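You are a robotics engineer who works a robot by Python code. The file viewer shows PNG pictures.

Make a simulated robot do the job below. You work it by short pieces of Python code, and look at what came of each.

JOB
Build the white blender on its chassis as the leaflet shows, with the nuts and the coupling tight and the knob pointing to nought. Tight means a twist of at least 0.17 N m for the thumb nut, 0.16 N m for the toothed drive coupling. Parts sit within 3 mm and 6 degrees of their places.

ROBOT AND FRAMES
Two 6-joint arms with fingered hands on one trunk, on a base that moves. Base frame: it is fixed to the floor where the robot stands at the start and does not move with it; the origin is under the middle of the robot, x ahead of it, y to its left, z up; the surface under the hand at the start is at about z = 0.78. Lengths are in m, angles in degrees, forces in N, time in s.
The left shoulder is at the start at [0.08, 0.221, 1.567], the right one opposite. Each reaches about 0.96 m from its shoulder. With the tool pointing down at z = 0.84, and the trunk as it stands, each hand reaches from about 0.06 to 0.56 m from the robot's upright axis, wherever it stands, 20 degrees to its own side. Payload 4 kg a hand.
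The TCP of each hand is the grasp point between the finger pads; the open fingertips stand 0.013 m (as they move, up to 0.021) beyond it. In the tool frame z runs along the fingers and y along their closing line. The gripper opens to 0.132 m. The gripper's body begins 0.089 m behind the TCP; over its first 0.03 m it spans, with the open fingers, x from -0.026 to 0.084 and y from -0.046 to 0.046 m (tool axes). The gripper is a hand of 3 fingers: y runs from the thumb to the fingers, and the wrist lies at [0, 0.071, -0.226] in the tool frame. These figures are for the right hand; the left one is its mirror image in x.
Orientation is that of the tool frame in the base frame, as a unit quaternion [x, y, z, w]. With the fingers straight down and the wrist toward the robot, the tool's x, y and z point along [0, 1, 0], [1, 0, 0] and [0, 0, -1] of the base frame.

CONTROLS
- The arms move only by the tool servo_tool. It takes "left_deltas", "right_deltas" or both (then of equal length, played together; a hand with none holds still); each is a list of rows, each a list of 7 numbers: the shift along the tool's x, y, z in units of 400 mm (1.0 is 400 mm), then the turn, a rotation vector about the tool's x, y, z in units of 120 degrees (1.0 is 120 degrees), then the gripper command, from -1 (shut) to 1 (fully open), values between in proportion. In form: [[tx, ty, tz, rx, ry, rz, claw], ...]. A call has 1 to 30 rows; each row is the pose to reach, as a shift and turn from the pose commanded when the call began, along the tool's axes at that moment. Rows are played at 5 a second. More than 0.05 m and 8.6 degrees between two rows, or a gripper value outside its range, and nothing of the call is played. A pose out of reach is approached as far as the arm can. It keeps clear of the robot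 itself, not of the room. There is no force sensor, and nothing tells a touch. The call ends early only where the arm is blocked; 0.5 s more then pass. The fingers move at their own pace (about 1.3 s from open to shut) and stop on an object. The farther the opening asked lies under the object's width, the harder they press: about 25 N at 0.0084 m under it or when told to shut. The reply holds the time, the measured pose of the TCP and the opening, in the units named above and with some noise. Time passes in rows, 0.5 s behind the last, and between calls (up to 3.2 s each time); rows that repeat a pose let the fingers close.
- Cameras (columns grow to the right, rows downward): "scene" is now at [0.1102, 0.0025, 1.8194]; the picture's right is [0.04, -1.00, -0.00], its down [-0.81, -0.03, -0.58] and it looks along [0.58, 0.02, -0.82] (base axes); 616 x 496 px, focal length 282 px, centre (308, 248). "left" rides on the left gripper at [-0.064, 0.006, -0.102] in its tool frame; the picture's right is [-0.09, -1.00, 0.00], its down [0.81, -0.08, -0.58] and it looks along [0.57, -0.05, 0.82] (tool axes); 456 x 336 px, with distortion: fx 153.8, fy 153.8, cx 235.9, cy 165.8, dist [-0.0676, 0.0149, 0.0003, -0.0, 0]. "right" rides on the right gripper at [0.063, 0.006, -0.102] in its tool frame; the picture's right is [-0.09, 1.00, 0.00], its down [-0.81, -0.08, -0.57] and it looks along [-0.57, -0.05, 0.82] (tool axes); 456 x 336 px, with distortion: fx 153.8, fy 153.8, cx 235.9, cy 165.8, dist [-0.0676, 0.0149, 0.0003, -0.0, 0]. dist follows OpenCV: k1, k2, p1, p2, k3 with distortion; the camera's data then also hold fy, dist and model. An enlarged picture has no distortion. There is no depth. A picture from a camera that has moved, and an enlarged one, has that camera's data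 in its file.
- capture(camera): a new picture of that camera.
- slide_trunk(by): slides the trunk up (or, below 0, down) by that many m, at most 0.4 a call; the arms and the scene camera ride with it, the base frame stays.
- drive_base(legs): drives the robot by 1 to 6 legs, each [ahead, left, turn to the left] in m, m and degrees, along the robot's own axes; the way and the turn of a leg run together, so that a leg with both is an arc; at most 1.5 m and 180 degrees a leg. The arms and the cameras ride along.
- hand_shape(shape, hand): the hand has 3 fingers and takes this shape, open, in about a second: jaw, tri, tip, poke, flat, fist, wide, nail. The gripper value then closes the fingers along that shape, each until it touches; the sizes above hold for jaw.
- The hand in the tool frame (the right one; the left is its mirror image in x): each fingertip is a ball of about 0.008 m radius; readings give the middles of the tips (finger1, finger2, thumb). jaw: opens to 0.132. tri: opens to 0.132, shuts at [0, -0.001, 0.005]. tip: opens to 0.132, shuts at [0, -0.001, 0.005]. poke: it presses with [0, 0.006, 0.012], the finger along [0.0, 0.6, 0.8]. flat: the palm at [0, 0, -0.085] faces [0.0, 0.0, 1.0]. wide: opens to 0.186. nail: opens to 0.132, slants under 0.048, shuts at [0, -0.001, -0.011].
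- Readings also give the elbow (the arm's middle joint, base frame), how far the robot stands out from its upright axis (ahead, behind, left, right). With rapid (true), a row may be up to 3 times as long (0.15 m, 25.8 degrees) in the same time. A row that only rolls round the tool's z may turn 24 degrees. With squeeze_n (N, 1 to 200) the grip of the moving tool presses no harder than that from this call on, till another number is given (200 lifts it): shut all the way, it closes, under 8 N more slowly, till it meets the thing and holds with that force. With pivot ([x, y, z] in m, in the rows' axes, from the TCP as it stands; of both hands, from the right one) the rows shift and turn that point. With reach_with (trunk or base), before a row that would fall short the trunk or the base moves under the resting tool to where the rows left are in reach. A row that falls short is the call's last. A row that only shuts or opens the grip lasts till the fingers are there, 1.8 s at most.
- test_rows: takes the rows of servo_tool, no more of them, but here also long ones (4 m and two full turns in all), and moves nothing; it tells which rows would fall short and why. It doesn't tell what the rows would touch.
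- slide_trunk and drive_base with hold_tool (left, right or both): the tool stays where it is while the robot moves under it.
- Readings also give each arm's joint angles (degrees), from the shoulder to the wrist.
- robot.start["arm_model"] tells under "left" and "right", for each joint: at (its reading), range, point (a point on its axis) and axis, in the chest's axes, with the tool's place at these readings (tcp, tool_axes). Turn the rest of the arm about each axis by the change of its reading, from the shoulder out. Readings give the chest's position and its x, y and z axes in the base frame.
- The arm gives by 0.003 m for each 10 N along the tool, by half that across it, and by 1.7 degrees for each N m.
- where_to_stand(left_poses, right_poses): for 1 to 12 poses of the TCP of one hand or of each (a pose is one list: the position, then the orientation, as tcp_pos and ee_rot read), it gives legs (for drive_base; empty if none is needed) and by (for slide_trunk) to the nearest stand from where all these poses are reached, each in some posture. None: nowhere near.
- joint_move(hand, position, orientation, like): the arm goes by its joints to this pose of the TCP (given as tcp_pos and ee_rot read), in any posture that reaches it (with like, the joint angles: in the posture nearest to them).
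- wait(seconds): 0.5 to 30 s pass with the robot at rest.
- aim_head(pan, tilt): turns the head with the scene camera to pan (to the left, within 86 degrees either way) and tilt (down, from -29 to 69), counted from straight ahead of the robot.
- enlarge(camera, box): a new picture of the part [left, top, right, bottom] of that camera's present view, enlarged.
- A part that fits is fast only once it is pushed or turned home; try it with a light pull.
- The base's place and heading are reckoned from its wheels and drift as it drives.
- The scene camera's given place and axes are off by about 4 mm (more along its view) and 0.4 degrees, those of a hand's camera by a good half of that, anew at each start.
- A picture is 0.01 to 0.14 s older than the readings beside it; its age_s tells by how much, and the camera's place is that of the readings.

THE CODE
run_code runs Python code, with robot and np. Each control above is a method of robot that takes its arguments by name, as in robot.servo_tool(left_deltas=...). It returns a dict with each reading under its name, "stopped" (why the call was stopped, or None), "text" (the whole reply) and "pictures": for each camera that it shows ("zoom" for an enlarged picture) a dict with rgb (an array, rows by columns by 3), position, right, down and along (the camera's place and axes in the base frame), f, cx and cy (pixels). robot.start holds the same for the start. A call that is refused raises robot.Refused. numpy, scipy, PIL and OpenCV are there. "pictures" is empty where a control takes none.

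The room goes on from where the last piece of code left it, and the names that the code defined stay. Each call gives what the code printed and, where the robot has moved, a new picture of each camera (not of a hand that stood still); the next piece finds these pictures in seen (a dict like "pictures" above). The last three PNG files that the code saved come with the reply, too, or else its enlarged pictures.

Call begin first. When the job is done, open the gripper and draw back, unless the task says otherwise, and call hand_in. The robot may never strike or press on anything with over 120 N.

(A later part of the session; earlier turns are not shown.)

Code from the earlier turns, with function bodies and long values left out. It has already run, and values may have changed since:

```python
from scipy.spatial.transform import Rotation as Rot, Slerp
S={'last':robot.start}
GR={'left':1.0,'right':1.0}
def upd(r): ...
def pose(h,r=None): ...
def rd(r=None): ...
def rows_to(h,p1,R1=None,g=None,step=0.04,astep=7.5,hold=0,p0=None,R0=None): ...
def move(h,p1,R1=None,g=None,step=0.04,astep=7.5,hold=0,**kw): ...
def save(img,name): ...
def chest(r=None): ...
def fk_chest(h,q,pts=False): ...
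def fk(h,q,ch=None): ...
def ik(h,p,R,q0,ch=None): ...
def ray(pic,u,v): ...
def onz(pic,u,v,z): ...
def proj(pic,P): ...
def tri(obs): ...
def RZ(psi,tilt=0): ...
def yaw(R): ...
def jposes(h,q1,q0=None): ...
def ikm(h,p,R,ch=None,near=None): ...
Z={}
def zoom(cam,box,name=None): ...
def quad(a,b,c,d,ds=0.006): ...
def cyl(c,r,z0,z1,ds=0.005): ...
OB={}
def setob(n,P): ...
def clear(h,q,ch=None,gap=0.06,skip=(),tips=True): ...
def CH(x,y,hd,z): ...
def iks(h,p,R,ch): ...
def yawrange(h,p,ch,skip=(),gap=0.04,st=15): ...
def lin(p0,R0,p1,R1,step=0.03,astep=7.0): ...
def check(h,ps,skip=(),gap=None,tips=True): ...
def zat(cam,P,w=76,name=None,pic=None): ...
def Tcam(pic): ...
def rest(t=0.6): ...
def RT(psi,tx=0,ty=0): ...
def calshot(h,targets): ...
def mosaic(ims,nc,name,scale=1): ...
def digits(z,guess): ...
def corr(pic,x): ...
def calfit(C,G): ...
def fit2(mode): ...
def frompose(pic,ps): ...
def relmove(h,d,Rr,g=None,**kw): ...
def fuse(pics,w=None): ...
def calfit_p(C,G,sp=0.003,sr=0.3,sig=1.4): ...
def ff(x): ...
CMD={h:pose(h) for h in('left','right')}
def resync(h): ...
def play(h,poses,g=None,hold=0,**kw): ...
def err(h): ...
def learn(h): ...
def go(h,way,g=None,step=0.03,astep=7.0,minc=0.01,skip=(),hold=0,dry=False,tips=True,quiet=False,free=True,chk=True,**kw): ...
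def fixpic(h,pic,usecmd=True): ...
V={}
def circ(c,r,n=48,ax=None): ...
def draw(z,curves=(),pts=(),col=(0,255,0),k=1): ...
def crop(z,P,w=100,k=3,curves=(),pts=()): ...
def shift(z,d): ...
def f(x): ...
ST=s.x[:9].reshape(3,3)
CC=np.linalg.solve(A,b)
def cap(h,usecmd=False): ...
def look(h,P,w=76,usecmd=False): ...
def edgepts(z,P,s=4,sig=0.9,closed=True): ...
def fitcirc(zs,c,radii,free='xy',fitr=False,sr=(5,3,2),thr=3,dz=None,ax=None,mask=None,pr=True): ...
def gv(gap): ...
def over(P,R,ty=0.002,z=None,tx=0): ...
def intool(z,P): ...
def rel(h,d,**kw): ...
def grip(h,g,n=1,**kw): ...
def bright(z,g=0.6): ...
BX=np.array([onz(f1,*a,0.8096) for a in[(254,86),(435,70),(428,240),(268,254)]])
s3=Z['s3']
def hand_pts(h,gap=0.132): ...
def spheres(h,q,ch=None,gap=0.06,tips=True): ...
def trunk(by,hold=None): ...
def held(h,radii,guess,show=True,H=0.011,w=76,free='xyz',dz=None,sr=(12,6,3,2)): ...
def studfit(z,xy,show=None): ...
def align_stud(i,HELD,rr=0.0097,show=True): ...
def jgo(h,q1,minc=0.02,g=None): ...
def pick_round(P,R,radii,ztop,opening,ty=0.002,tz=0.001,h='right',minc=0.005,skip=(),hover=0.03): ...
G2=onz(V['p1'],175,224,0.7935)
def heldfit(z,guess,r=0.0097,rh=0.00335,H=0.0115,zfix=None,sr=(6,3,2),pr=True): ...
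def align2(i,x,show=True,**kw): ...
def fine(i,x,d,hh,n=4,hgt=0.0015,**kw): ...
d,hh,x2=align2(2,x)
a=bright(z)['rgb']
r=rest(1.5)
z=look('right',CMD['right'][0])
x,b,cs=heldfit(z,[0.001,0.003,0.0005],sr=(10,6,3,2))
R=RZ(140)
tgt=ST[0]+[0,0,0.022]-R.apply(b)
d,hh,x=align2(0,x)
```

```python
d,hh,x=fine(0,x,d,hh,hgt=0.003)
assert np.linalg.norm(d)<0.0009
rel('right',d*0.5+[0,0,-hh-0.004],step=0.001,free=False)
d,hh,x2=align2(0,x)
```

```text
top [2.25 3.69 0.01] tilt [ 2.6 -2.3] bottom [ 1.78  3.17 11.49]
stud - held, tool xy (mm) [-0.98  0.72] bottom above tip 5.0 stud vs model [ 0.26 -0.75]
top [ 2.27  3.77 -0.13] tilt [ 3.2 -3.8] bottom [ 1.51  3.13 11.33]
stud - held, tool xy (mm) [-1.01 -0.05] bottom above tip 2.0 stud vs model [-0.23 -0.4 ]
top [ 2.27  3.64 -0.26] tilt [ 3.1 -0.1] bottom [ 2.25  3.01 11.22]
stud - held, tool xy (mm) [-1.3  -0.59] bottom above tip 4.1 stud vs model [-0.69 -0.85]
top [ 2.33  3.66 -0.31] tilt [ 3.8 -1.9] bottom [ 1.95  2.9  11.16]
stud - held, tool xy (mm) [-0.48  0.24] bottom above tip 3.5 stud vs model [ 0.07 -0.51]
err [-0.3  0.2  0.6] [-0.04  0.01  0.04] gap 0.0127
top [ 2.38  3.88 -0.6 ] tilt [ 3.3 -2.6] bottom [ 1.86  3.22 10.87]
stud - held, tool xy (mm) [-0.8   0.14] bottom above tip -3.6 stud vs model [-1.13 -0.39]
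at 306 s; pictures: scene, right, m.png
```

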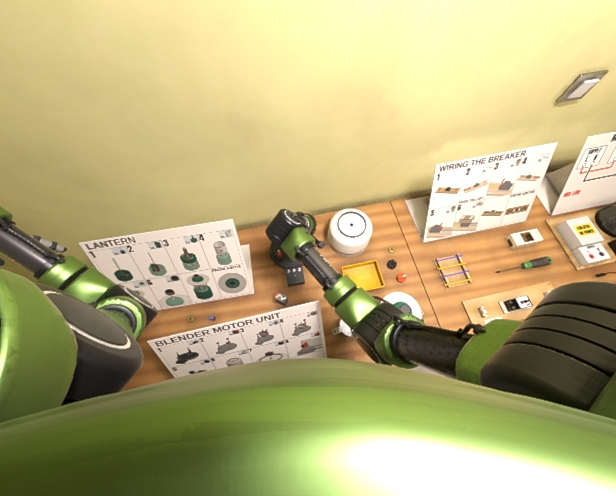

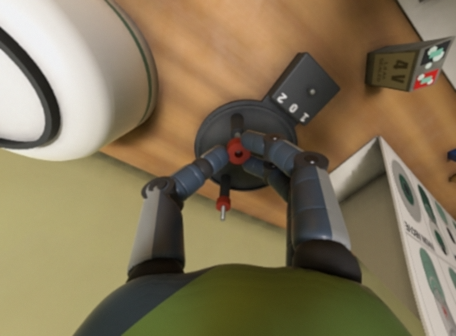

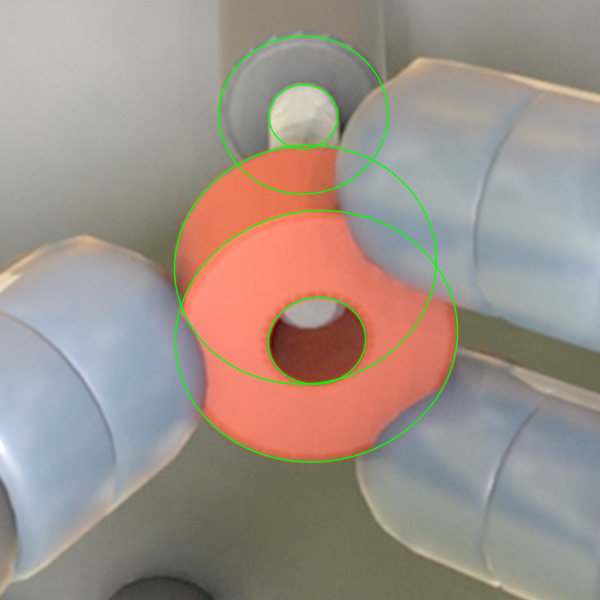

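```python
BIAS=np.array([0.0009,0,0])
rel('right',[0,0,-0.008],step=0.0015,free=False)
rel('right',[0,0,0.8555-CMD['right'][0][2]],step=0.003,free=False)
rel('right',[0,0,-0.004],step=0.001,free=False); print(pose('right')[0])
rel('right',[0,0,0.002],free=False)
grip('right',gv(0.034),2)
rel('right',[0,0,0.06],step=0.015)
go('right',[([1.04,0.14,0.95],RT(135))],g=gv(0.09))
V['e']=[look('right',np.r_[P[:2],0.858]) for P in ST]
mosaic([crop(bright(z),np.r_[P[:2],0.858],200,2,[circ(np.r_[P[:2],0.855],0.0097),circ(P,0.002)]) for z,P in zip(V['e'],ST)],3,'m.png')
```

```text
err [-0.3 -0.8 -0.7] [-0.04  0.01  0.04] gap 0.011
err [ 0.2 -0.7  0.2] [-0.04  0.01  0.04] gap 0.0117
err [-0.3 -0.1  0.8] [ 0.11 -0.04  0.04] gap 0.0105
[0.988  0.0775 0.8523]
err [-0.6 -0.4 -0.8] [-0.04  0.01  0.04] gap 0.011
gap 0.0327 [[0.0116, 0.0249, 0.0059], [-0.0118, 0.0254, 0.0051], [-0.0003, -0.0257, 0.0034]] 
err [-2.5  0.4  0.6] [-0.04  0.01  0.04] gap 0.0327
check ((0.031, 'leafB', 'fore'), 0.0, 5, array([-41.,  24.,   0.,  72., -40., -92., -97.]))
err [1.9 1.6 1.6] [ 0.12  0.3  -0.08] gap 0.0904
at 319 s; pictures: scene, right, m.png
```

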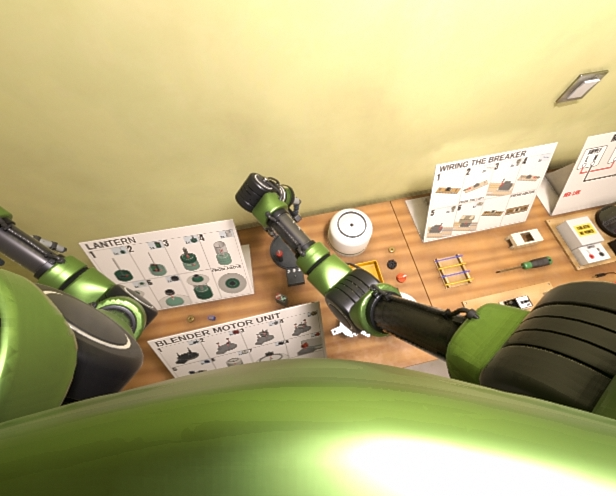

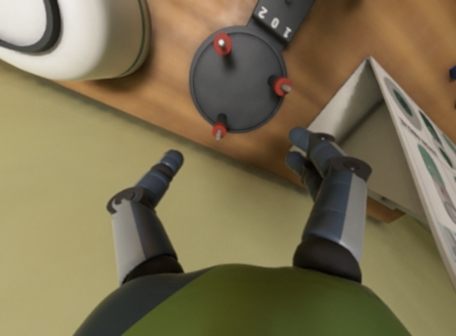

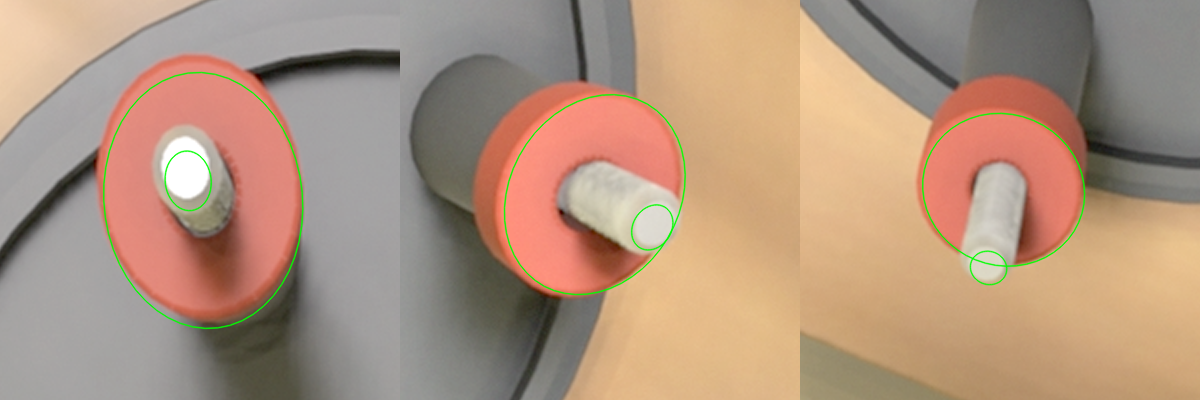

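```python
go('right',[([0.97,0.04,0.97],RT(130))])
trunk(0.075,'right')
sc=zoom('scene',[315,290,385,346],'s5')
for zz in(0.84,0.90,0.97):
    print(zz,yawrange('right',[0.74,-0.08,zz],None,skip=('motor',),gap=0.09,st=20))
```

```text
check ((0.042, 'leafB', 'fore'), 0.0, 7, array([ -37.,    6.,    0.,  100.,  -41., -101., -103.]))
err [-1.5 -0.8  0.3] [ 0.08 -0.22 -0.27] gap 0.0905
left clear after (0.122, 'wall', 'hand19')
None [0.5129, 0.0617, 1.572]
0.84 [(-140, -13), (-120, 1), (-100, -2), (-80, -1), (-60, -2), (-40, 9), (-20, 12), (0, 12), (20, 12), (40, 12), (60, -8), (80, -15), (100, -3), (120, 5), (140, 12), (160, -7), (180, -14)]
0.9 [(-140, 14), (-120, -7), (-100, -7), (-80, -7), (-60, -7), (-40, -8), (-20, 13), (80, -12), (100, -7), (120, -11), (140, 3), (160, 26), (180, 17)]
0.97 [(-140, 28), (-120, 17), (-100, 14), (-80, 15), (-60, 14), (100, 15), (120, 17), (140, 24), (160, 38), (180, 54)]
at 323 s; pictures: scene, right, left, 554_zoom.png
```

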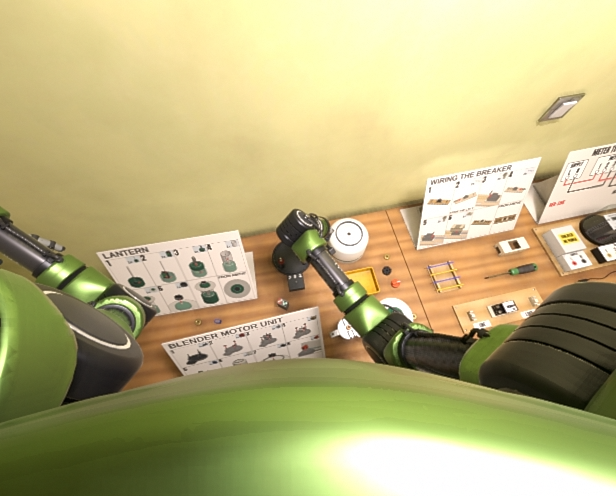

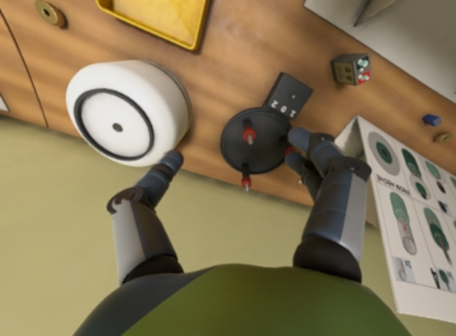

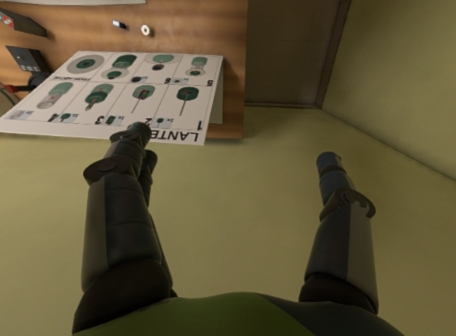

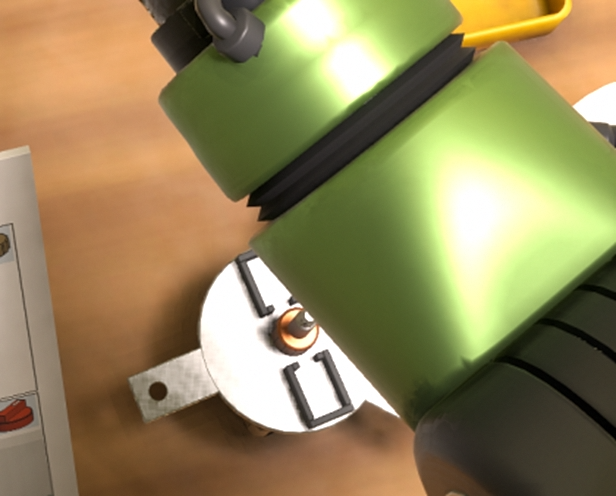

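```python
MC=np.array([0.735,-0.078,0.83])
go('right',[([0.88,-0.05,1.04],RT(140)),([0.72,-0.09,1.06],RT(150))],g=gv(0.12))
V['mA']=look('right',MC,76); V['mAw']=cap('right')
go('right',[([0.66,-0.12,1.05],RT(130))])
V['mB']=look('right',MC,76); V['mBw']=cap('right')
mosaic([V['mA']['rgb'],V['mB']['rgb'],V['mAw']['rgb'],V['mBw']['rgb']],2,'m.png')
```

```text
check ((0.032, 'leafB', 'hand5'), 0.0, 7, array([-56., -41.,   0., 141., -40., -95., -99.]))
err [ 0.7 -2.3  0.6] [-0.17  0.3   0.16] gap 0.1208
check ((0.058, 'lantern', 'hand0'), 0.8, 12, array([ -75.,  -47.,    0.,  141.,  -35., -115.,  -65.]))
err [ 0.9 -0.9  1.6] [ 0.19 -0.18  0.13] gap 0.1208
at 329 s; pictures: scene, right, m.png
```

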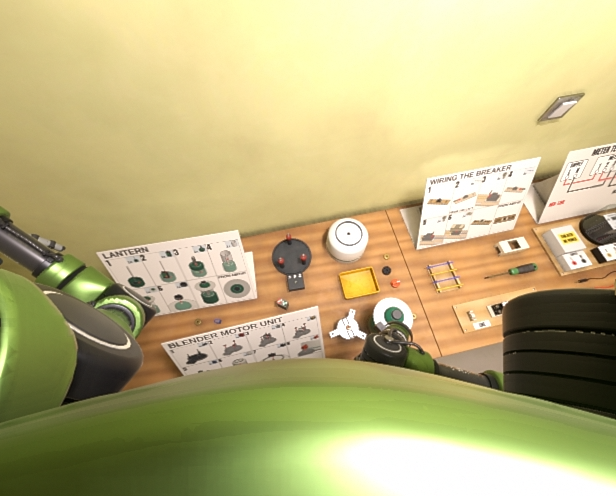

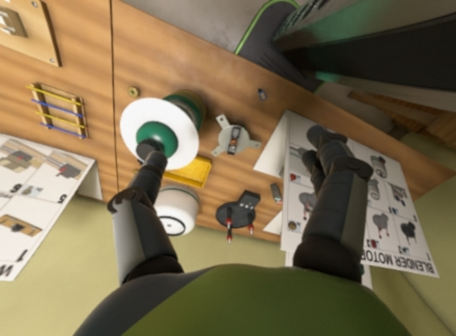

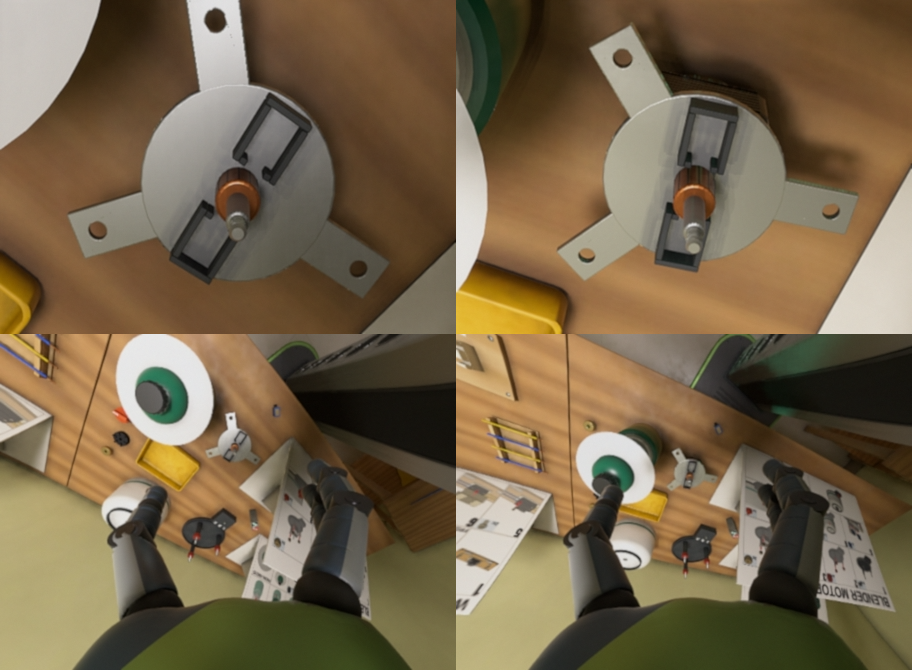

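```python
A_,B_,M1=V['mA'],V['mB'],V['m1']
MH=[]
for a,b,c in[((215,20),(166,58),(287,228)),((97,231),(130,255),(268,87)),((359,269),(375,211),(43,208)),((237,233),(237,247),(213,311))]:
    X,e=tri([(A_,*a),(B_,*b),(M1,*c)]); print(X,e); MH.append(X)
MH=np.array(MH)
print([round(np.linalg.norm(MH[i]-MH[j])*1000,1) for i,j in((0,1),(0,2),(1,2))])
A=2*(MH[1:3,:2]-MH[0,:2]); b=(MH[1:3,:2]**2).sum(1)-(MH[0,:2]**2).sum(); MCxy=np.linalg.solve(A,b); print('centre',MCxy,np.linalg.norm(MH[:3,:2]-MCxy,axis=1),np.degrees(np.arctan2(*(MH[:3,:2]-MCxy).T[::-1])))
c,r_=fitcirc([A_,B_,M1],np.r_[MCxy,MH[:3,2].mean()],[0.036],fitr=True,free='xyz',sr=(8,4,2))
hp=[((272,92),(237,99)),((312,126),(282,104)),((169,260),(198,264)),((211,283),(241,270))]
for a,b in hp: print('holder top corner',tri([(A_,*a),(B_,*b)]))
Aw,Bw=V['mAw'],V['mBw']
print('lantern cap',tri([(Aw,152,397-336),(Bw,607-456,484-336)]))
print('leafB BR',onz(Aw,292,440-336,0.782),onz(Bw,745-456,448-336,0.782),'TR',tri([(Aw,272,574-336),(Bw,737-456,584-336)]),'TL',tri([(Bw,895-456,612-336),(Z['l1z'],316,81)]))
z1=look('right',[0.76,-0.2,0.95],150); z2=look('right',[0.7,0.02,0.95],200)
```

```text
[ 0.7088 -0.1205  0.8355] [0.6, 1.2, 1.5]
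[ 0.787  -0.0899  0.8359] [0.4, 1.2, 1.5]
[ 0.7144 -0.0195  0.8356] [0.6, 1.0, 1.1]
[ 0.7352 -0.0716  0.8858] [0.5, 1.1, 1.2]
[np.float64(83.9), np.float64(101.2), np.float64(101.1)]
centre [ 0.7346 -0.0713] [0.0556 0.0556 0.0556] [-117.6206  -19.5971  111.3219]
c [ 0.7349 -0.0724  0.8361] r [35.1665] medres 0.83 n 152
holder top corner (array([ 0.7049, -0.0935,  0.845 ]), [0.1, 0.1])
holder top corner (array([ 0.7006, -0.0751,  0.8333]), [1.2, 1.2])
holder top corner (array([ 0.7675, -0.0696,  0.8514]), [0.2, 0.2])
holder top corner (array([ 0.7602, -0.0538,  0.8513]), [0.4, 0.4])
lantern cap (array([ 0.7498, -0.1973,  0.9796]), [1.2, 1.2])
leafB BR [0.6172 0.0042 0.782 ] [0.6174 0.0103 0.782 ] TR (array([0.7482, 0.0226, 1.0595]), [7.9, 7.9]) TL (array([0.6665, 0.4467, 1.0413]), [1.6, 1.6])
at 329 s; pictures: 568_zoom.png, 570_zoom.png
```

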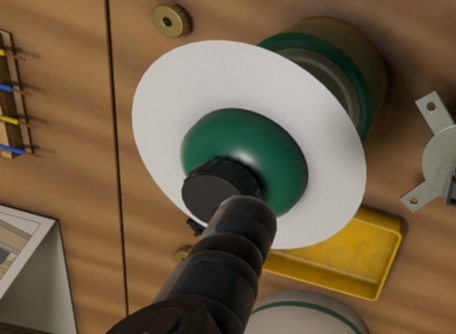

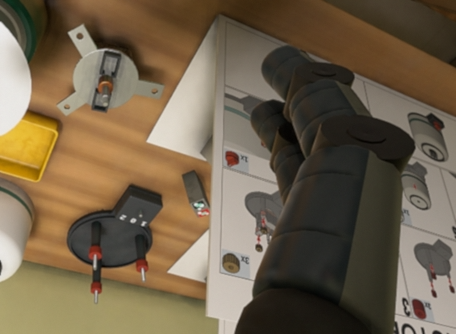

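```python
z1=fixpic('right',z1,False) if 'tool' not in z1 else z1
cb,rb=fitcirc([z1],[0.75,-0.1975,0.935],[0.066],free='xyz',fitr=True,sr=(25,12,6,3))
zA=V['mAw']; cb,rb=fitcirc([z1,zA],cb,rb,free='xyz',fitr=True,sr=(5,3))
print('TR',tri([(z2,206,316),(Z['s1z'],196,276),(s3,323,383)]), 'base corner',onz(z2,146,143,0.784))
save(draw(z1,[circ(cb,rb[0]),circ(np.r_[cb[:2],0.782],0.045),circ(np.r_[cb[:2],0.98],0.015)],k=2),'a.png')
```

```text
c [ 0.8224 -0.2152  0.8437] r [87.6496] medres 0.24 n 69
c [ 0.8102 -0.212   0.8614] r [82.7331] medres 0.21 n 88
TR (array([0.7667, 0.033 , 1.0459]), [3.9, 2.1, 1.9]) base corner [0.805  0.0448 0.784 ]
at 329 s; pictures: a.png
```

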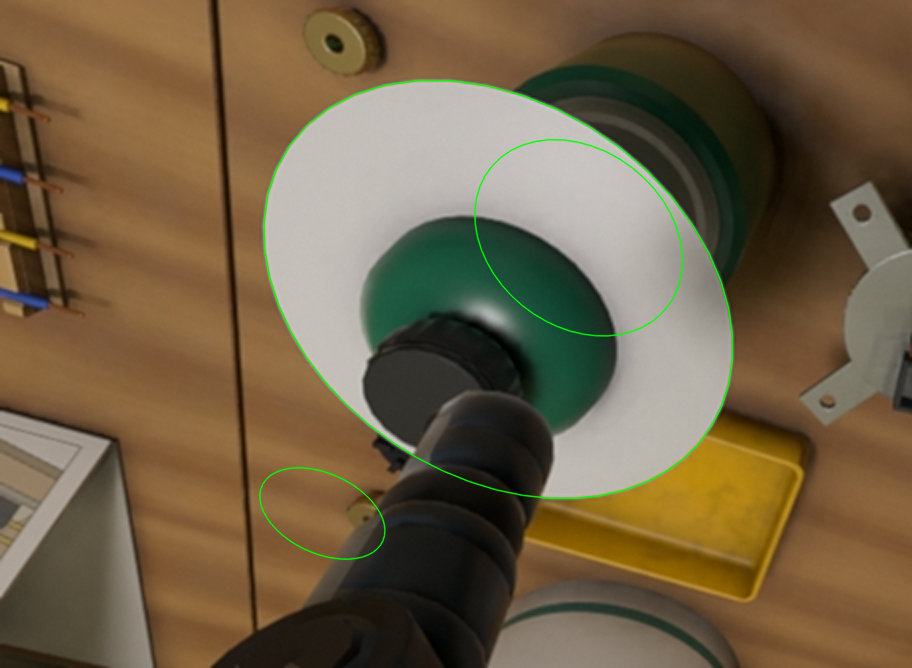

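```python
LC=[0.750,-0.1978]
setob('lantern',np.vstack([cyl(LC,0.047,0.78,0.86),cyl(LC,0.037,0.86,0.945),cyl(LC,0.059,0.946,0.952),cyl(LC,0.034,0.95,0.968),cyl(LC,0.016,0.968,0.982)]))
save(draw(z1,[circ(np.r_[LC,0.949],0.058),circ(np.r_[LC,0.782],0.046),circ(np.r_[LC,0.98],0.015)],k=1),'a.png')
setob('leafB',quad([0.515,0.415,0.78],[0.616,0.002,0.78],[0.768,0.030,1.046],[0.668,0.447,1.044]))
MCxy=np.array([0.7348,-0.0717]); MC=np.r_[MCxy,0.836]
setob('motor',np.vstack([cyl(MCxy,0.036,0.78,0.85),cyl(MCxy,0.008,0.85,0.887)]+[cyl(h,0.012,0.83,0.837) for h in MH[:3]]))
for psi in(33,21,10,189,201,165):
    out=[]
    for zz in(0.835,0.85,0.87,0.89):
        q,e=iks('right',np.r_[MCxy,zz],RZ(psi),None); out.append((round(e),clear('right',q,None,0.085,skip=('motor',))))
    print(psi,q.round(),out)
```

```text
33 [ -32.  -23.    0.  103.   -1. -115.   -2.] [(0, (0.01, 'leafB', 'hand16')), (0, (0.013, 'leafB', 'hand16')), (9, (0.022, 'leafB', 'hand16')), (17, (0.032, 'leafB', 'hand16'))]
21 [ -29.  -22.    0.  103.    6. -115.    9.] [(0, (0.007, 'leafB', 'hand16')), (0, (0.007, 'leafB', 'hand16')), (8, (0.012, 'leafB', 'hand16')), (16, (0.02, 'leafB', 'hand16'))]
10 [ -26.  -22.    0.  102.   11. -115.   18.] [(0, (0.01, 'leafB', 'hand16')), (0, (0.007, 'leafB', 'hand16')), (4, (0.007, 'leafB', 'hand16')), (13, (0.012, 'leafB', 'hand16'))]
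189 [ -45.  -39.    0.  111.  -33.  -44. -125.] [(0, (-0.02, 'lantern', 'hand16')), (0, (-0.015, 'lantern', 'hand16')), (0, (0.004, 'lantern', 'hand16')), (0, (0.019, 'lantern', 'hand16'))]
201 [ -38.  -39.    0.  111.  -19.  -35. -151.] [(0, (-0.018, 'lantern', 'hand16')), (0, (-0.014, 'lantern', 'hand16')), (0, (0.005, 'lantern', 'hand16')), (0, (0.02, 'lantern', 'hand16'))]
165 [-54. -35.   0. 110. -41. -65. -96.] [(0, (-0.008, 'lantern', 'hand16')), (0, (-0.006, 'lantern', 'hand16')), (0, (0.008, 'lantern', 'hand16')), (0, (0.027, 'lantern', 'hand16'))]
at 329 s; pictures: a.png
```

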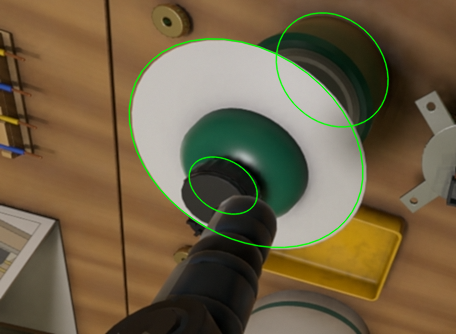

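```python
setob('chassis',np.vstack([cyl(CC,0.08,0.78,0.795),quad(*BX)]+[cyl(c,0.01,0.79,0.856) for c in ST]+[cyl(c,0.003,0.85,0.878) for c in ST]))
setob('tray',np.vstack([quad([0.86,-0.07,0.807],[0.885,-0.205,0.807],[0.985,-0.185,0.807],[0.96,-0.05,0.807])]))
go('right',[([0.72,-0.09,1.06],RT(150)),([0.88,-0.05,1.04],RT(140)),([0.93,0.0,0.94],RT(110)),([0.93,0.0,0.93],RT(65,-22)),([0.93,0.0,0.93],RT(20,-24)),([0.92,0.0,0.92],RT(-20,-12)),([0.88,-0.02,0.87],RT(-70))],g=gv(0.10))
V['mC']=look('right',MC-[0,0,0.005],100)
go('right',[([0.885,-0.02,0.845],RT(-75,0,-20))])
V['mD']=look('right',MC-[0,0,0.005],100)
mosaic([bright(V[k])['rgb'] for k in('mC','mD')],2,'m.png',1.5)
```

```text
check ((0.027, 'cover', 'hand1'), 0.0, 12, array([-14.,  -7.,   0.,  86.,  40., -86.,  78.]))
err [-0.9  0.4  0.6] [-0.04  0.23 -0.08] gap 0.1002
check ((0.019, 'tray', 'hand1'), 0.0, 9, array([-13.,   8.,   0.,  63.,  40., -92.,  89.]))
err [-0.2 -0.5 -0.7] [ 0.01 -0.12  0.18] gap 0.1002
at 340 s; pictures: scene, right, m.png
```

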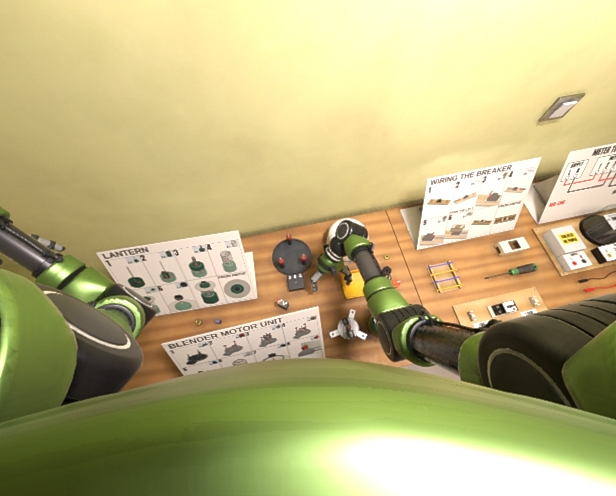

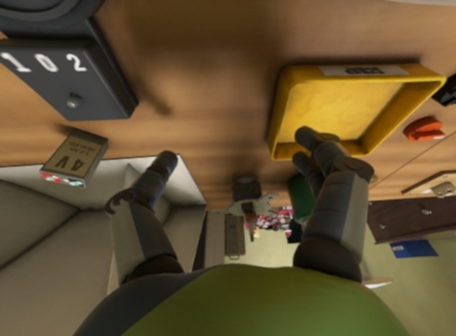

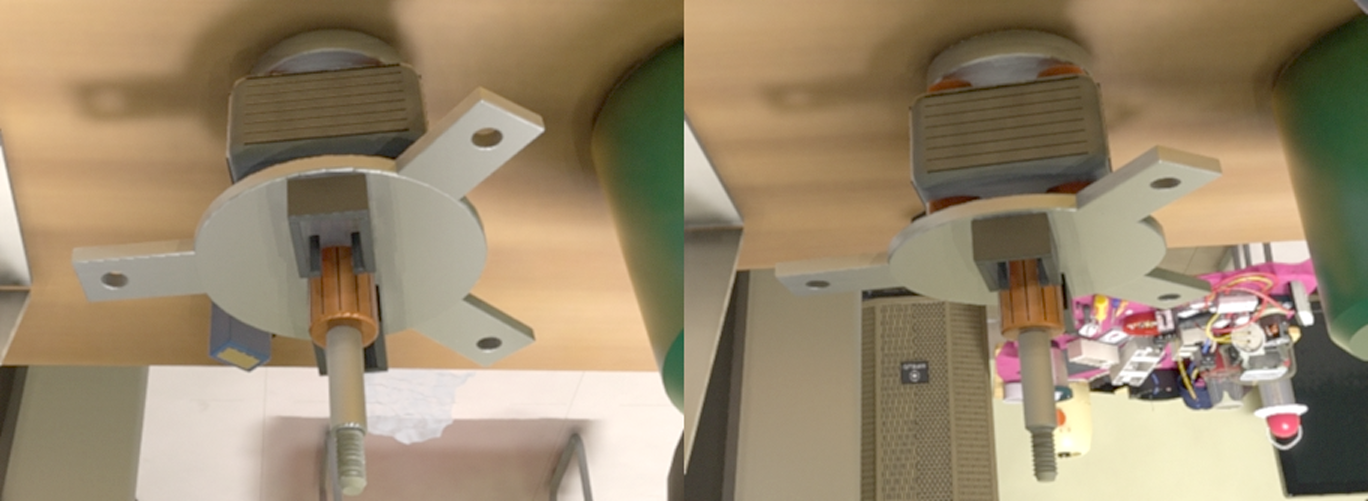

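```python
C_,D_=V['mC'],V['mD']
um=np.array([np.cos(np.radians(21.3)),np.sin(np.radians(21.3)),0]); vm=np.array([-um[1],um[0],0])
def mloc(P): d=P-MC; return np.round([d@um*1000,d@vm*1000,d[2]*1000],1)
def onplane(pic,u,v,P,n):
    o,d=ray(pic,u,v); return o+d*((P-o)@n)/(d@n)
for n,a,b in[('stackTL',(250,146),(241,172)),('stackTR',(410,131),(408,157)),('stackBL',(245,78),(237,96)),('holderTL',(289,213),(291,262)),('holderTR',(369,207),(372,256)),('holderBL',(288,181),(288,222)),('holeL',(114,280),(133,284)),('holeR',(486,137),(481,183)),('tip',(352,486),(360,476))]:
    X,e=tri([(C_,a[0]/1.5,a[1]/1.5),(D_,b[0]/1.5,b[1]/1.5)]); print(n,mloc(X),e)
for n,a in[('comm top',(344,323)),('shoulder',(348,428)),('tip',(352,486))]: print(n,mloc(onplane(C_,a[0]/1.5,a[1]/1.5,MC,um)))
print('comm width',mloc(onplane(C_,310/1.5,323/1.5,MC,um)),mloc(onplane(C_,379/1.5,323/1.5,MC,um)),'shaft',mloc(onplane(C_,329/1.5,400/1.5,MC,um)),mloc(onplane(C_,365/1.5,400/1.5,MC,um)),'thread',mloc(onplane(C_,337/1.5,460/1.5,MC,um)),mloc(onplane(C_,364/1.5,460/1.5,MC,um)))
```

```text
stackTL [ 26.5  19.1 -15.8] [0.4, 0.4]
stackTR [ 29.6 -20.8 -13.5] [1.0, 1.0]
stackBL [ 27.6  20.  -36.7] [0.4, 0.4]
holderTL [37.2  7.5 11.6] [0.7, 0.7]
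holderTR [ 38.  -10.   12.4] [1.2, 1.2]
holderBL [34.1  8.1  1.1] [0.7, 0.7]
holeL [ 0.2 55.3  0.2] [0.6, 0.6]
holeR [ 42.5 -36.1   0.4] [0.8, 0.8]
tip [ 0.1 -0.3 49.9] [0.4, 0.4]
comm top [-0.  -0.  15.3]
shoulder [ 0.   0.4 38.5]
tip [-0.   0.2 49.8]
comm width [ 0.   7.8 14.7] [ 0.  -8.  15.9] shaft [ 0.   4.1 32.4] [-0.  -3.6 32.9] thread [-0.   3.  44.7] [-0.  -2.6 45. ]
at 340 s; pictures: none, as the robot has not moved
```

```python
def need_tilt(p,psi,lim=-112,h='right',q0=None):
    for tx in range(0,-41,-2):
        q,e=ik(h,np.array(p,float),RT(psi,tx),[-25,-15,0,100,np.clip((28-psi)*0.5,-40,40),-110,28-psi] if q0 is None else q0)
        if e<0.3 and q[5]>lim: return tx
    return None
Rm=RZ(28); pg=over(MC,Rm,0.0015,z=0.834,tx=0.001)
for zz in(0.834,0.85,0.87,0.89,0.92): print(zz,need_tilt(np.r_[pg[:2],zz],28,-114))
way=[([0.88,-0.04,0.90],RT(-60)),([0.87,-0.05,0.925],RT(-10,-18)),([0.84,-0.07,0.93],RT(20,-24)),(np.r_[pg[:2],0.93],RT(28,-26)),(np.r_[pg[:2],0.89],RT(28,-14)),(np.r_[pg[:2],0.865],RT(28,-6))]
GRs=GR['right']
def explain(h,way,gap,skip=()):
    p0,R0=CMD[h]; q=np.array(S['last'][h+'_joint angles'],float); off=pose(h)[0]-fk(h,q)[0]
    for p,R in way:
        R=R if isinstance(R,Rot) else (R0 if R is None else RZ(R)); w=(9,); em=0
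        for pp,RR in lin(p0,R0,p,R,0.015,5):
            q,e=ik(h,pp-off,RR,q); em=max(em,e); c=clear(h,q,None,gap,skip); w=min(w,c)
        print(np.round(p,3),w,round(em,1),q.round()); p0,R0=np.array(p,float),R
explain('right',way+[(np.r_[pg[:2],0.845],Rm),(pg,Rm)],0.09,skip=('motor',))
explain('right',way,0.09)
```

```text
0.834 0
0.85 -2
0.87 -4
0.89 -8
0.92 -12
[ 0.88 -0.04  0.9 ] (0.031, 'tray', 'hand1') 0.0 [-10.  -7.   0.  92.  38. -98.  71.]
[ 0.87  -0.05   0.925] (0.044, 'leafB', 'hand15') 0.0 [ -22.  -13.    0.  103.   12. -109.   34.]
[ 0.84 -0.07  0.93] (0.025, 'leafB', 'hand16') 0.0 [ -20.  -22.    0.  111.    0. -105.    0.]
[ 0.734 -0.073  0.93 ] (0.028, 'leafB', 'hand16') 0.0 [-32. -38.   0. 119.   1. -95.   4.]
[ 0.734 -0.073  0.89 ] (0.035, 'lantern', 'hand15') 0.0 [ -31.  -29.    0.  109.    2. -106.    3.]
[ 0.734 -0.073  0.865] (0.024, 'leafB', 'hand16') 0.0 [ -31.  -23.    0.  100.    2. -111.    3.]
[ 0.734 -0.073  0.845] (0.01, 'leafB', 'hand16') 0.0 [ -31.  -18.    0.   92.    2. -114.    3.]
[ 0.734 -0.073  0.834] (0.008, 'leafB', 'hand16') 0.0 [ -31.  -17.    0.   89.    2. -112.    2.]
[ 0.88 -0.04  0.9 ] (0.031, 'tray', 'hand1') 0.0 [-10.  -7.   0.  92.  38. -98.  71.]
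[ 0.87  -0.05   0.925] (0.044, 'leafB', 'hand15') 0.0 [ -22.  -13.    0.  103.   12. -109.   34.]
[ 0.84 -0.07  0.93] (0.025, 'leafB', 'hand16') 0.0 [ -20.  -22.    0.  111.    0. -105.    0.]
[ 0.734 -0.073  0.93 ] (0.011, 'motor', 'hand0') 0.0 [-32. -38.   0. 119.   1. -95.   4.]
[ 0.734 -0.073  0.89 ] (0.02, 'motor', 'hand0') 0.0 [ -31.  -29.    0.  109.    2. -106.    3.]
[ 0.734 -0.073  0.865] (0.011, 'motor', 'hand0') 0.0 [ -31.  -23.    0.  100.    2. -111.    3.]
at 340 s; pictures: none, as the robot has not moved
```

```python
Rm=RZ(32); pg=over(MC,Rm,0.0015,z=0.834,tx=0.001)
way=[([0.88,-0.04,0.90],RT(-60)),([0.87,-0.05,0.925],RT(-10,-18)),([0.84,-0.07,0.935],RT(22,-22)),(np.r_[pg[:2],0.935],RT(32,-20)),(np.r_[pg[:2],0.89],RT(32,-12)),(np.r_[pg[:2],0.865],RT(32,-6))]
go('right',way,g=gv(0.09),minc=0.008,step=0.025)
V['mE']=look('right',MC,150)
zoom('scene',[300,280,420,376]);
```

```text
check ((0.016, 'motor', 'hand0'), 0.0, 8, array([ -32.,  -23.,    0.,  100.,   -0., -111.,   -0.]))
err [ 0.5  2.4 -0.3] [-0.02 -0.08  0.14] gap 0.09
at 346 s; pictures: scene, right, 584_zoom.png, 585_zoom.png
```

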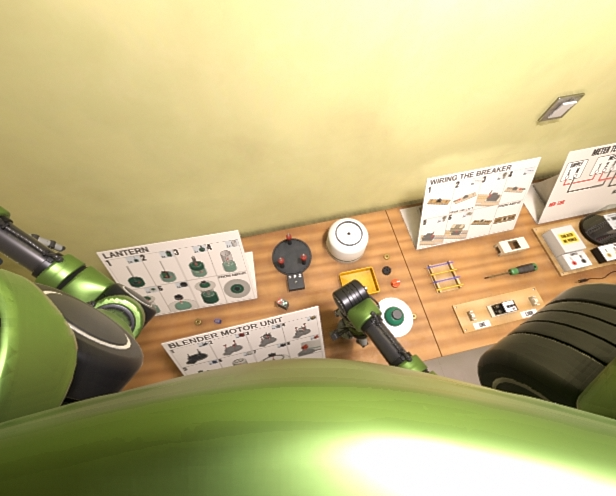

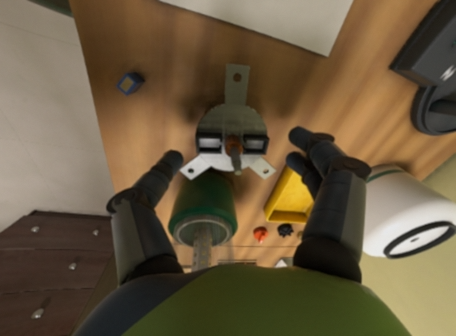

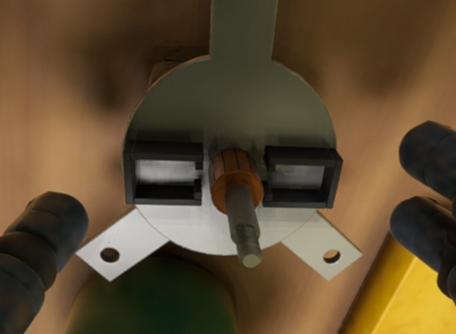

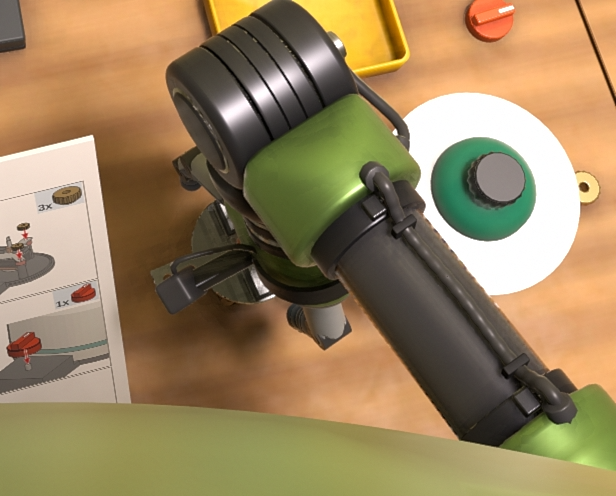

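```python
go('right',[(np.r_[pg[:2],0.846],Rm)],minc=0.005,step=0.008,astep=2,skip=('motor',))
def motor_curves(c,ang,T=None,rh=0.0035):
    T=(T or Rot.identity())*Rot.from_euler('z',ang,degrees=True)
    hs=[c+T.apply([0.0553*np.cos(a),0.0553*np.sin(a),0]) for a in np.radians([0,131,-131])]
    return [circ(c,0.0352,72,T)]+[circ(h,rh,36,T) for h in hs]+[circ(c+T.apply([0,0,0.05]),0.002,24,T)],hs
zs=[look('right',MC,190)]; z=zs[0]
cs,hs=motor_curves(MC,111.3)
save(draw(bright(z),cs,k=2),'m.png'); print(intool(z,MC)*1000)
zoom('scene',[300,280,420,376]);
```

```text
check ((0.016, 'leafB', 'hand16'), 0.0, 2, array([ -31.,  -18.,    0.,   92.,   -1., -114.,   -1.]))
err [ 0.  -0.9  1. ] [ 0.21  0.14 -0.05] gap 0.09
[ 1.6435  2.6393 10.313 ]
at 348 s; pictures: scene, right, m.png
```

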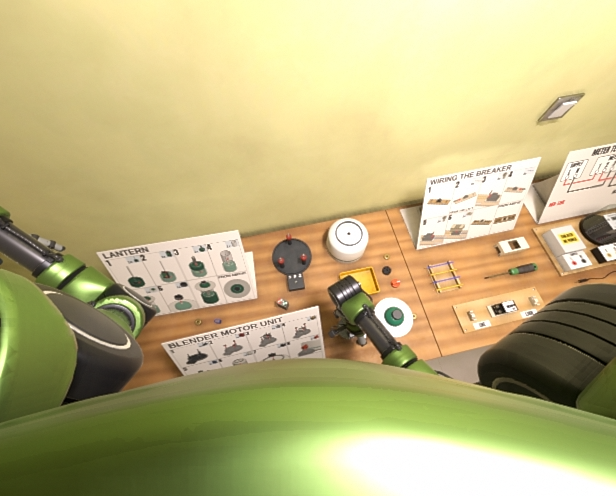

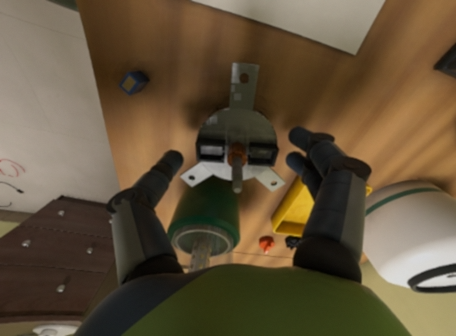

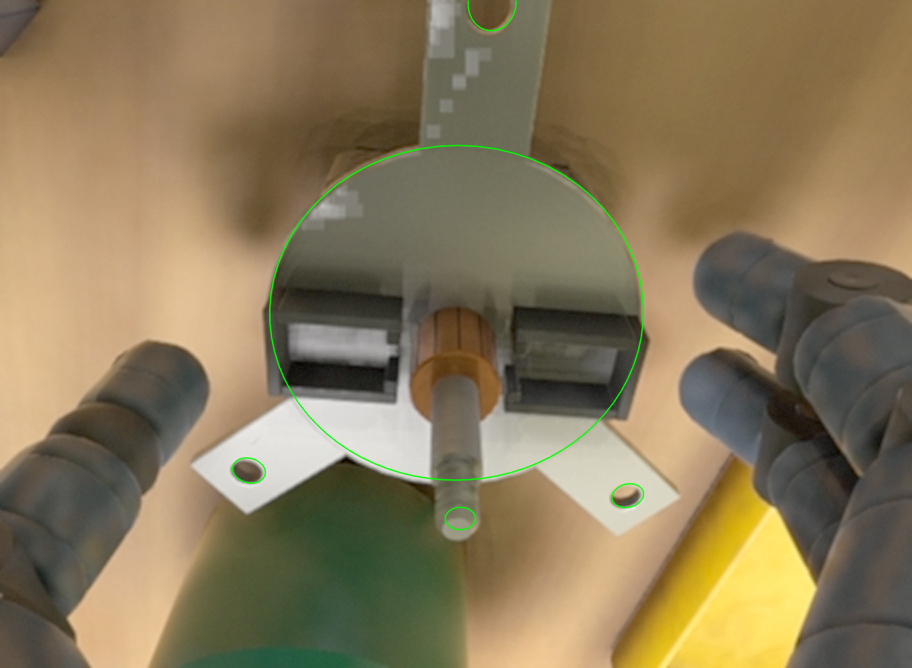

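```python
rel('right',Rm.apply([0.0006,0.0008,0.0128]),step=0.004)
grip('right',gv(0.075),2,squeeze_n=20)
grip('right',gv(0.061),4)
z0=look('right',MC,200)
rel('right',[0,0,0.005],step=0.002,free=False); r=rest(2); print(r['right_finger_gap'],r['right_fingertips'])
z=look('right',MC,200); zm=z
cs,hs=motor_curves(z['tool'][0]+z['tool'][1].apply(intool(z0,MC)),111.3); print(intool(z0,MC)*1000)
mosaic([draw(bright(z0),motor_curves(MC,111.3)[0],k=1.5),draw(bright(z),cs,k=1.5)],2,'m.png')
```

```text
err [-0.9 -0.3 -0.1] [ 0.27  0.06 -0.04] gap 0.09
gap 0.0738 [[0.0115, 0.0451, 0.0045], [-0.0119, 0.045, 0.0053], [-0.0003, -0.0467, 0.0035]] 
gap 0.0623 [[0.012, 0.0388, 0.0065], [-0.0124, 0.0391, 0.0054], [-0.0002, -0.0398, 0.0041]] 
err [-0.3 -1.  -3.4] [ 0.12  0.1  -0.03] gap 0.0625
0.0624 [[0.0122, 0.0402, 0.0061], [-0.0127, 0.0401, 0.0053], [-0.0002, -0.04, 0.0039]]
[-0.4569  1.4157 -3.9657]
at 356 s; pictures: scene, right, m.png
```

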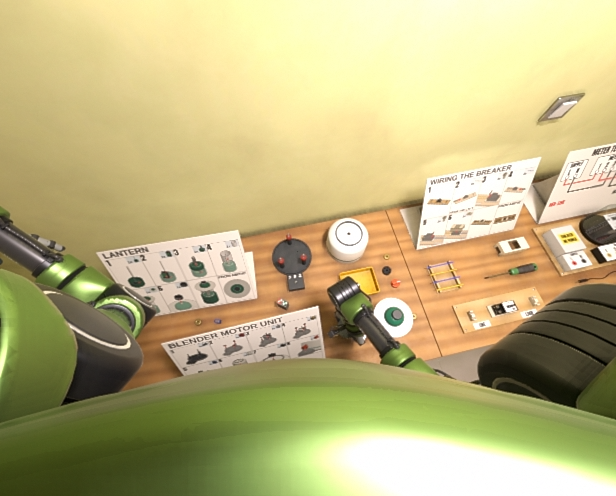

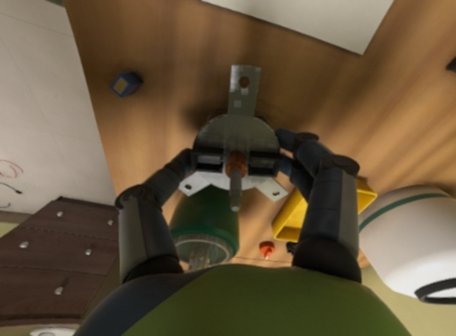

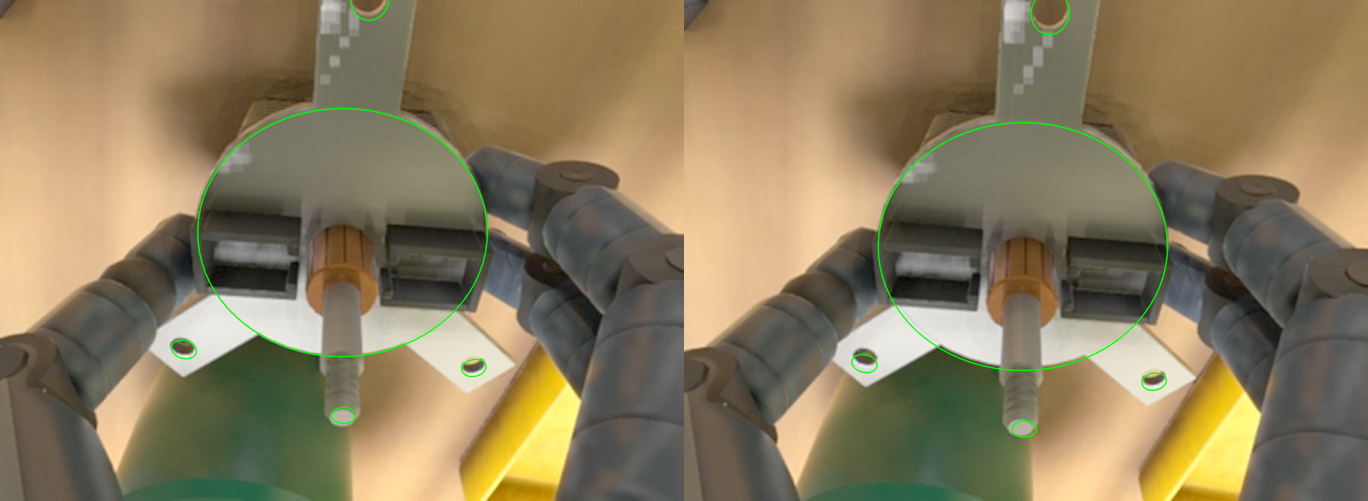

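```python
rel('right',[0,0,0.008],step=0.002,free=False); r=rest(2); print(r['right_finger_gap'],r['right_fingertips'])
z=look('right',MC,200); cs,hs=motor_curves(z['tool'][0]+z['tool'][1].apply(intool(z0,MC)),111.3)
save(draw(bright(z),cs,k=1.5),'m.png')
way=[([0.79,-0.068,0.853],RT(25)),([0.815,-0.06,0.868],RT(-10)),([0.84,-0.045,0.89],RT(-35)),([0.88,-0.02,0.92],RT(-55)),([0.92,0.02,0.95],RT(-69))]
explain('right',way+[([1.014,0.127,0.95],RT(-69.8)),([1.014,0.127,0.855],RT(-69.8))],0.065,skip=('motor',))
```

```text
err [ 0.3  0.1 -1.3] [ 0.12  0.1  -0.03] gap 0.0624
0.0624 [[0.0122, 0.0402, 0.0061], [-0.0127, 0.0401, 0.0053], [-0.0002, -0.04, 0.0039]]
[ 0.79  -0.068  0.853] (0.01, 'leafB', 'hand16') 4.4 [ -25.  -12.    0.   88.    0. -115.   -0.]
[ 0.815 -0.06   0.868] (0.028, 'leafB', 'hand16') 5.9 [ -17.   -9.    0.   88.   19. -115.   29.]
[ 0.84  -0.045  0.89 ] (0.051, 'tray', 'hand2') 0.0 [ -14.   -9.    0.   92.   31. -109.   52.]
[ 0.88 -0.02  0.92] (0.057, 'leafB', 'hand15') 0.0 [ -14.   -6.    0.   94.   38. -102.   73.]
[0.92 0.02 0.95] (0.074, 'cover', 'hand1') 0.0 [-18.  -1.   0.  94.  40. -94.  90.]
[1.014 0.127 0.95 ] (0.059, 'chassis', 'hand2') 0.0 [-26.  19.   0.  68.  40. -84.  93.]
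[1.014 0.127 0.855] (0.008, 'chassis', 'hand0') 0.0 [-26.  27.   0.  40.  44. -68.  79.]
at 360 s; pictures: scene, right, m.png
```

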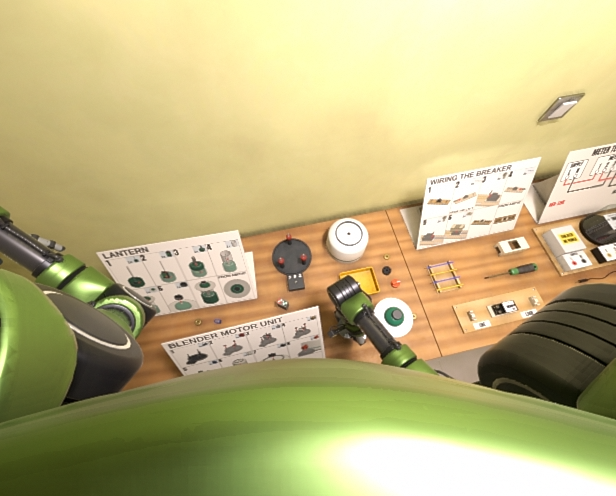

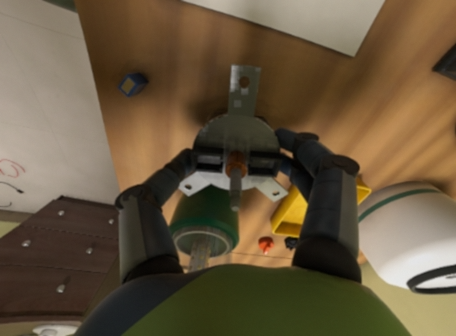

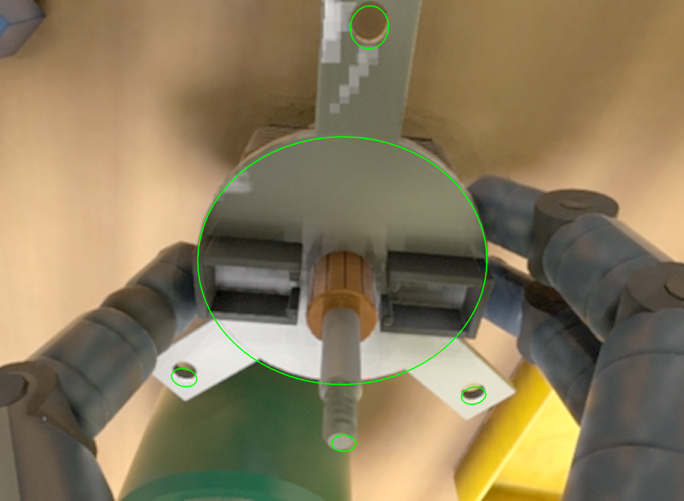

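```python
way=[([0.75,-0.073,0.85],RT(32,-3)),([0.79,-0.068,0.855],RT(25,-5)),([0.815,-0.06,0.868],RT(-10,-5)),([0.835,-0.04,0.885],RT(-35))]
go('right',way,skip=('motor',),step=0.008,astep=3,minc=0.008,free=False)
print(S['last']['right_fingertips'])
z=look('right',CMD['right'][0],200); ang=yaw(z['tool'][1])+79.3
cs,hs=motor_curves(z['tool'][0]+z['tool'][1].apply(intool(z0,MC)),ang)
save(draw(bright(z),cs,k=1.5),'m.png')
```

```text
check ((0.014, 'leafB', 'hand16'), 0.0, 3, array([ -15.,   -9.,    0.,   91.,   31., -108.,   53.]))
err [-1.  -0.6 -1.1] [-0.15  0.05 -0.23] gap 0.0621
[[0.0123, 0.0398, 0.0052], [-0.0127, 0.0401, 0.0053], [-0.0002, -0.04, 0.0039]]
at 367 s; pictures: scene, right, m.png
```

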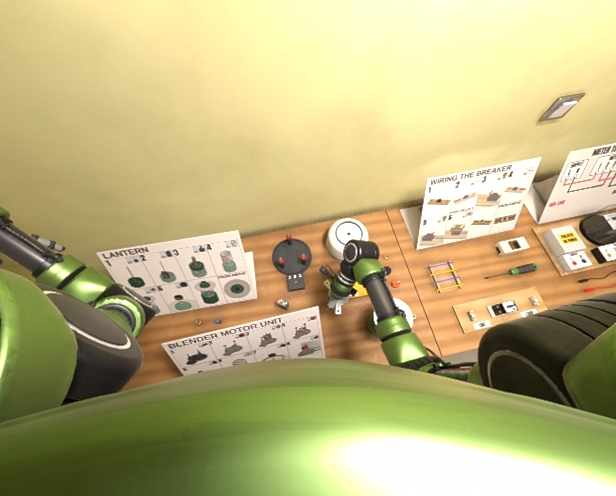

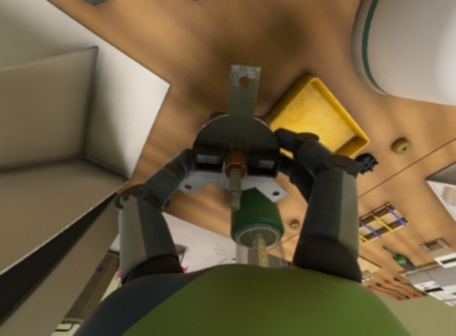

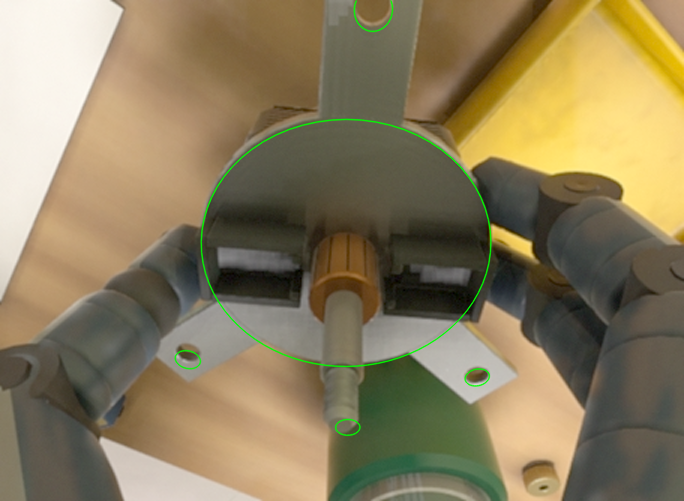

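```python
del OB['motor']
MT_=intool(z0,MC); Rc=RZ(9.5-79.3)
pc=np.r_[CC,0.896]-Rc.apply(MT_); print(pc)
go('right',[([0.88,-0.02,0.92],RT(-55)),([0.92,0.02,0.952],Rc),(np.r_[pc[:2],0.952],Rc)],step=0.012,astep=3,free=False)
z=look('right',CMD['right'][0],200); ang=yaw(z['tool'][1])+79.3
cs,hs=motor_curves(z['tool'][0]+z['tool'][1].apply(MT_),ang)
save(draw(bright(z),cs+[circ(P,0.003) for P in ST],k=1.5),'a.png')
rel('right',[0,0,pc[2]-0.952],step=0.008,free=False)
def motor_views():
    pic=cap('right'); p,R=pic['tool']; c=p+R.apply(MT_); cs,hs=motor_curves(c,yaw(R)+79.3)
    return [look('right',P,60) for P in hs+[c+[0,0,0.05]]],cs,hs+[c+[0,0,0.05]]
zs,cs,hs=motor_views()
mosaic([crop(bright(z),P,200,2,cs+[circ(Q,0.002) for Q in ST]) for z,P in zip(zs,hs)],4,'m.png')
```

```text
[1.0139 0.1282 0.892 ]
check ((0.055, 'leafB', 'hand15'), 0.0, 3, array([-26.,  20.,   0.,  68.,  40., -84.,  93.]))
err [-0.3 -0.8 -2.5] [ 0.    0.   -0.05] gap 0.0625
err [-0.3 -0.5 -2.8] [ 0.    0.   -0.05] gap 0.0625
at 376 s; pictures: scene, right, a.png, m.png
```

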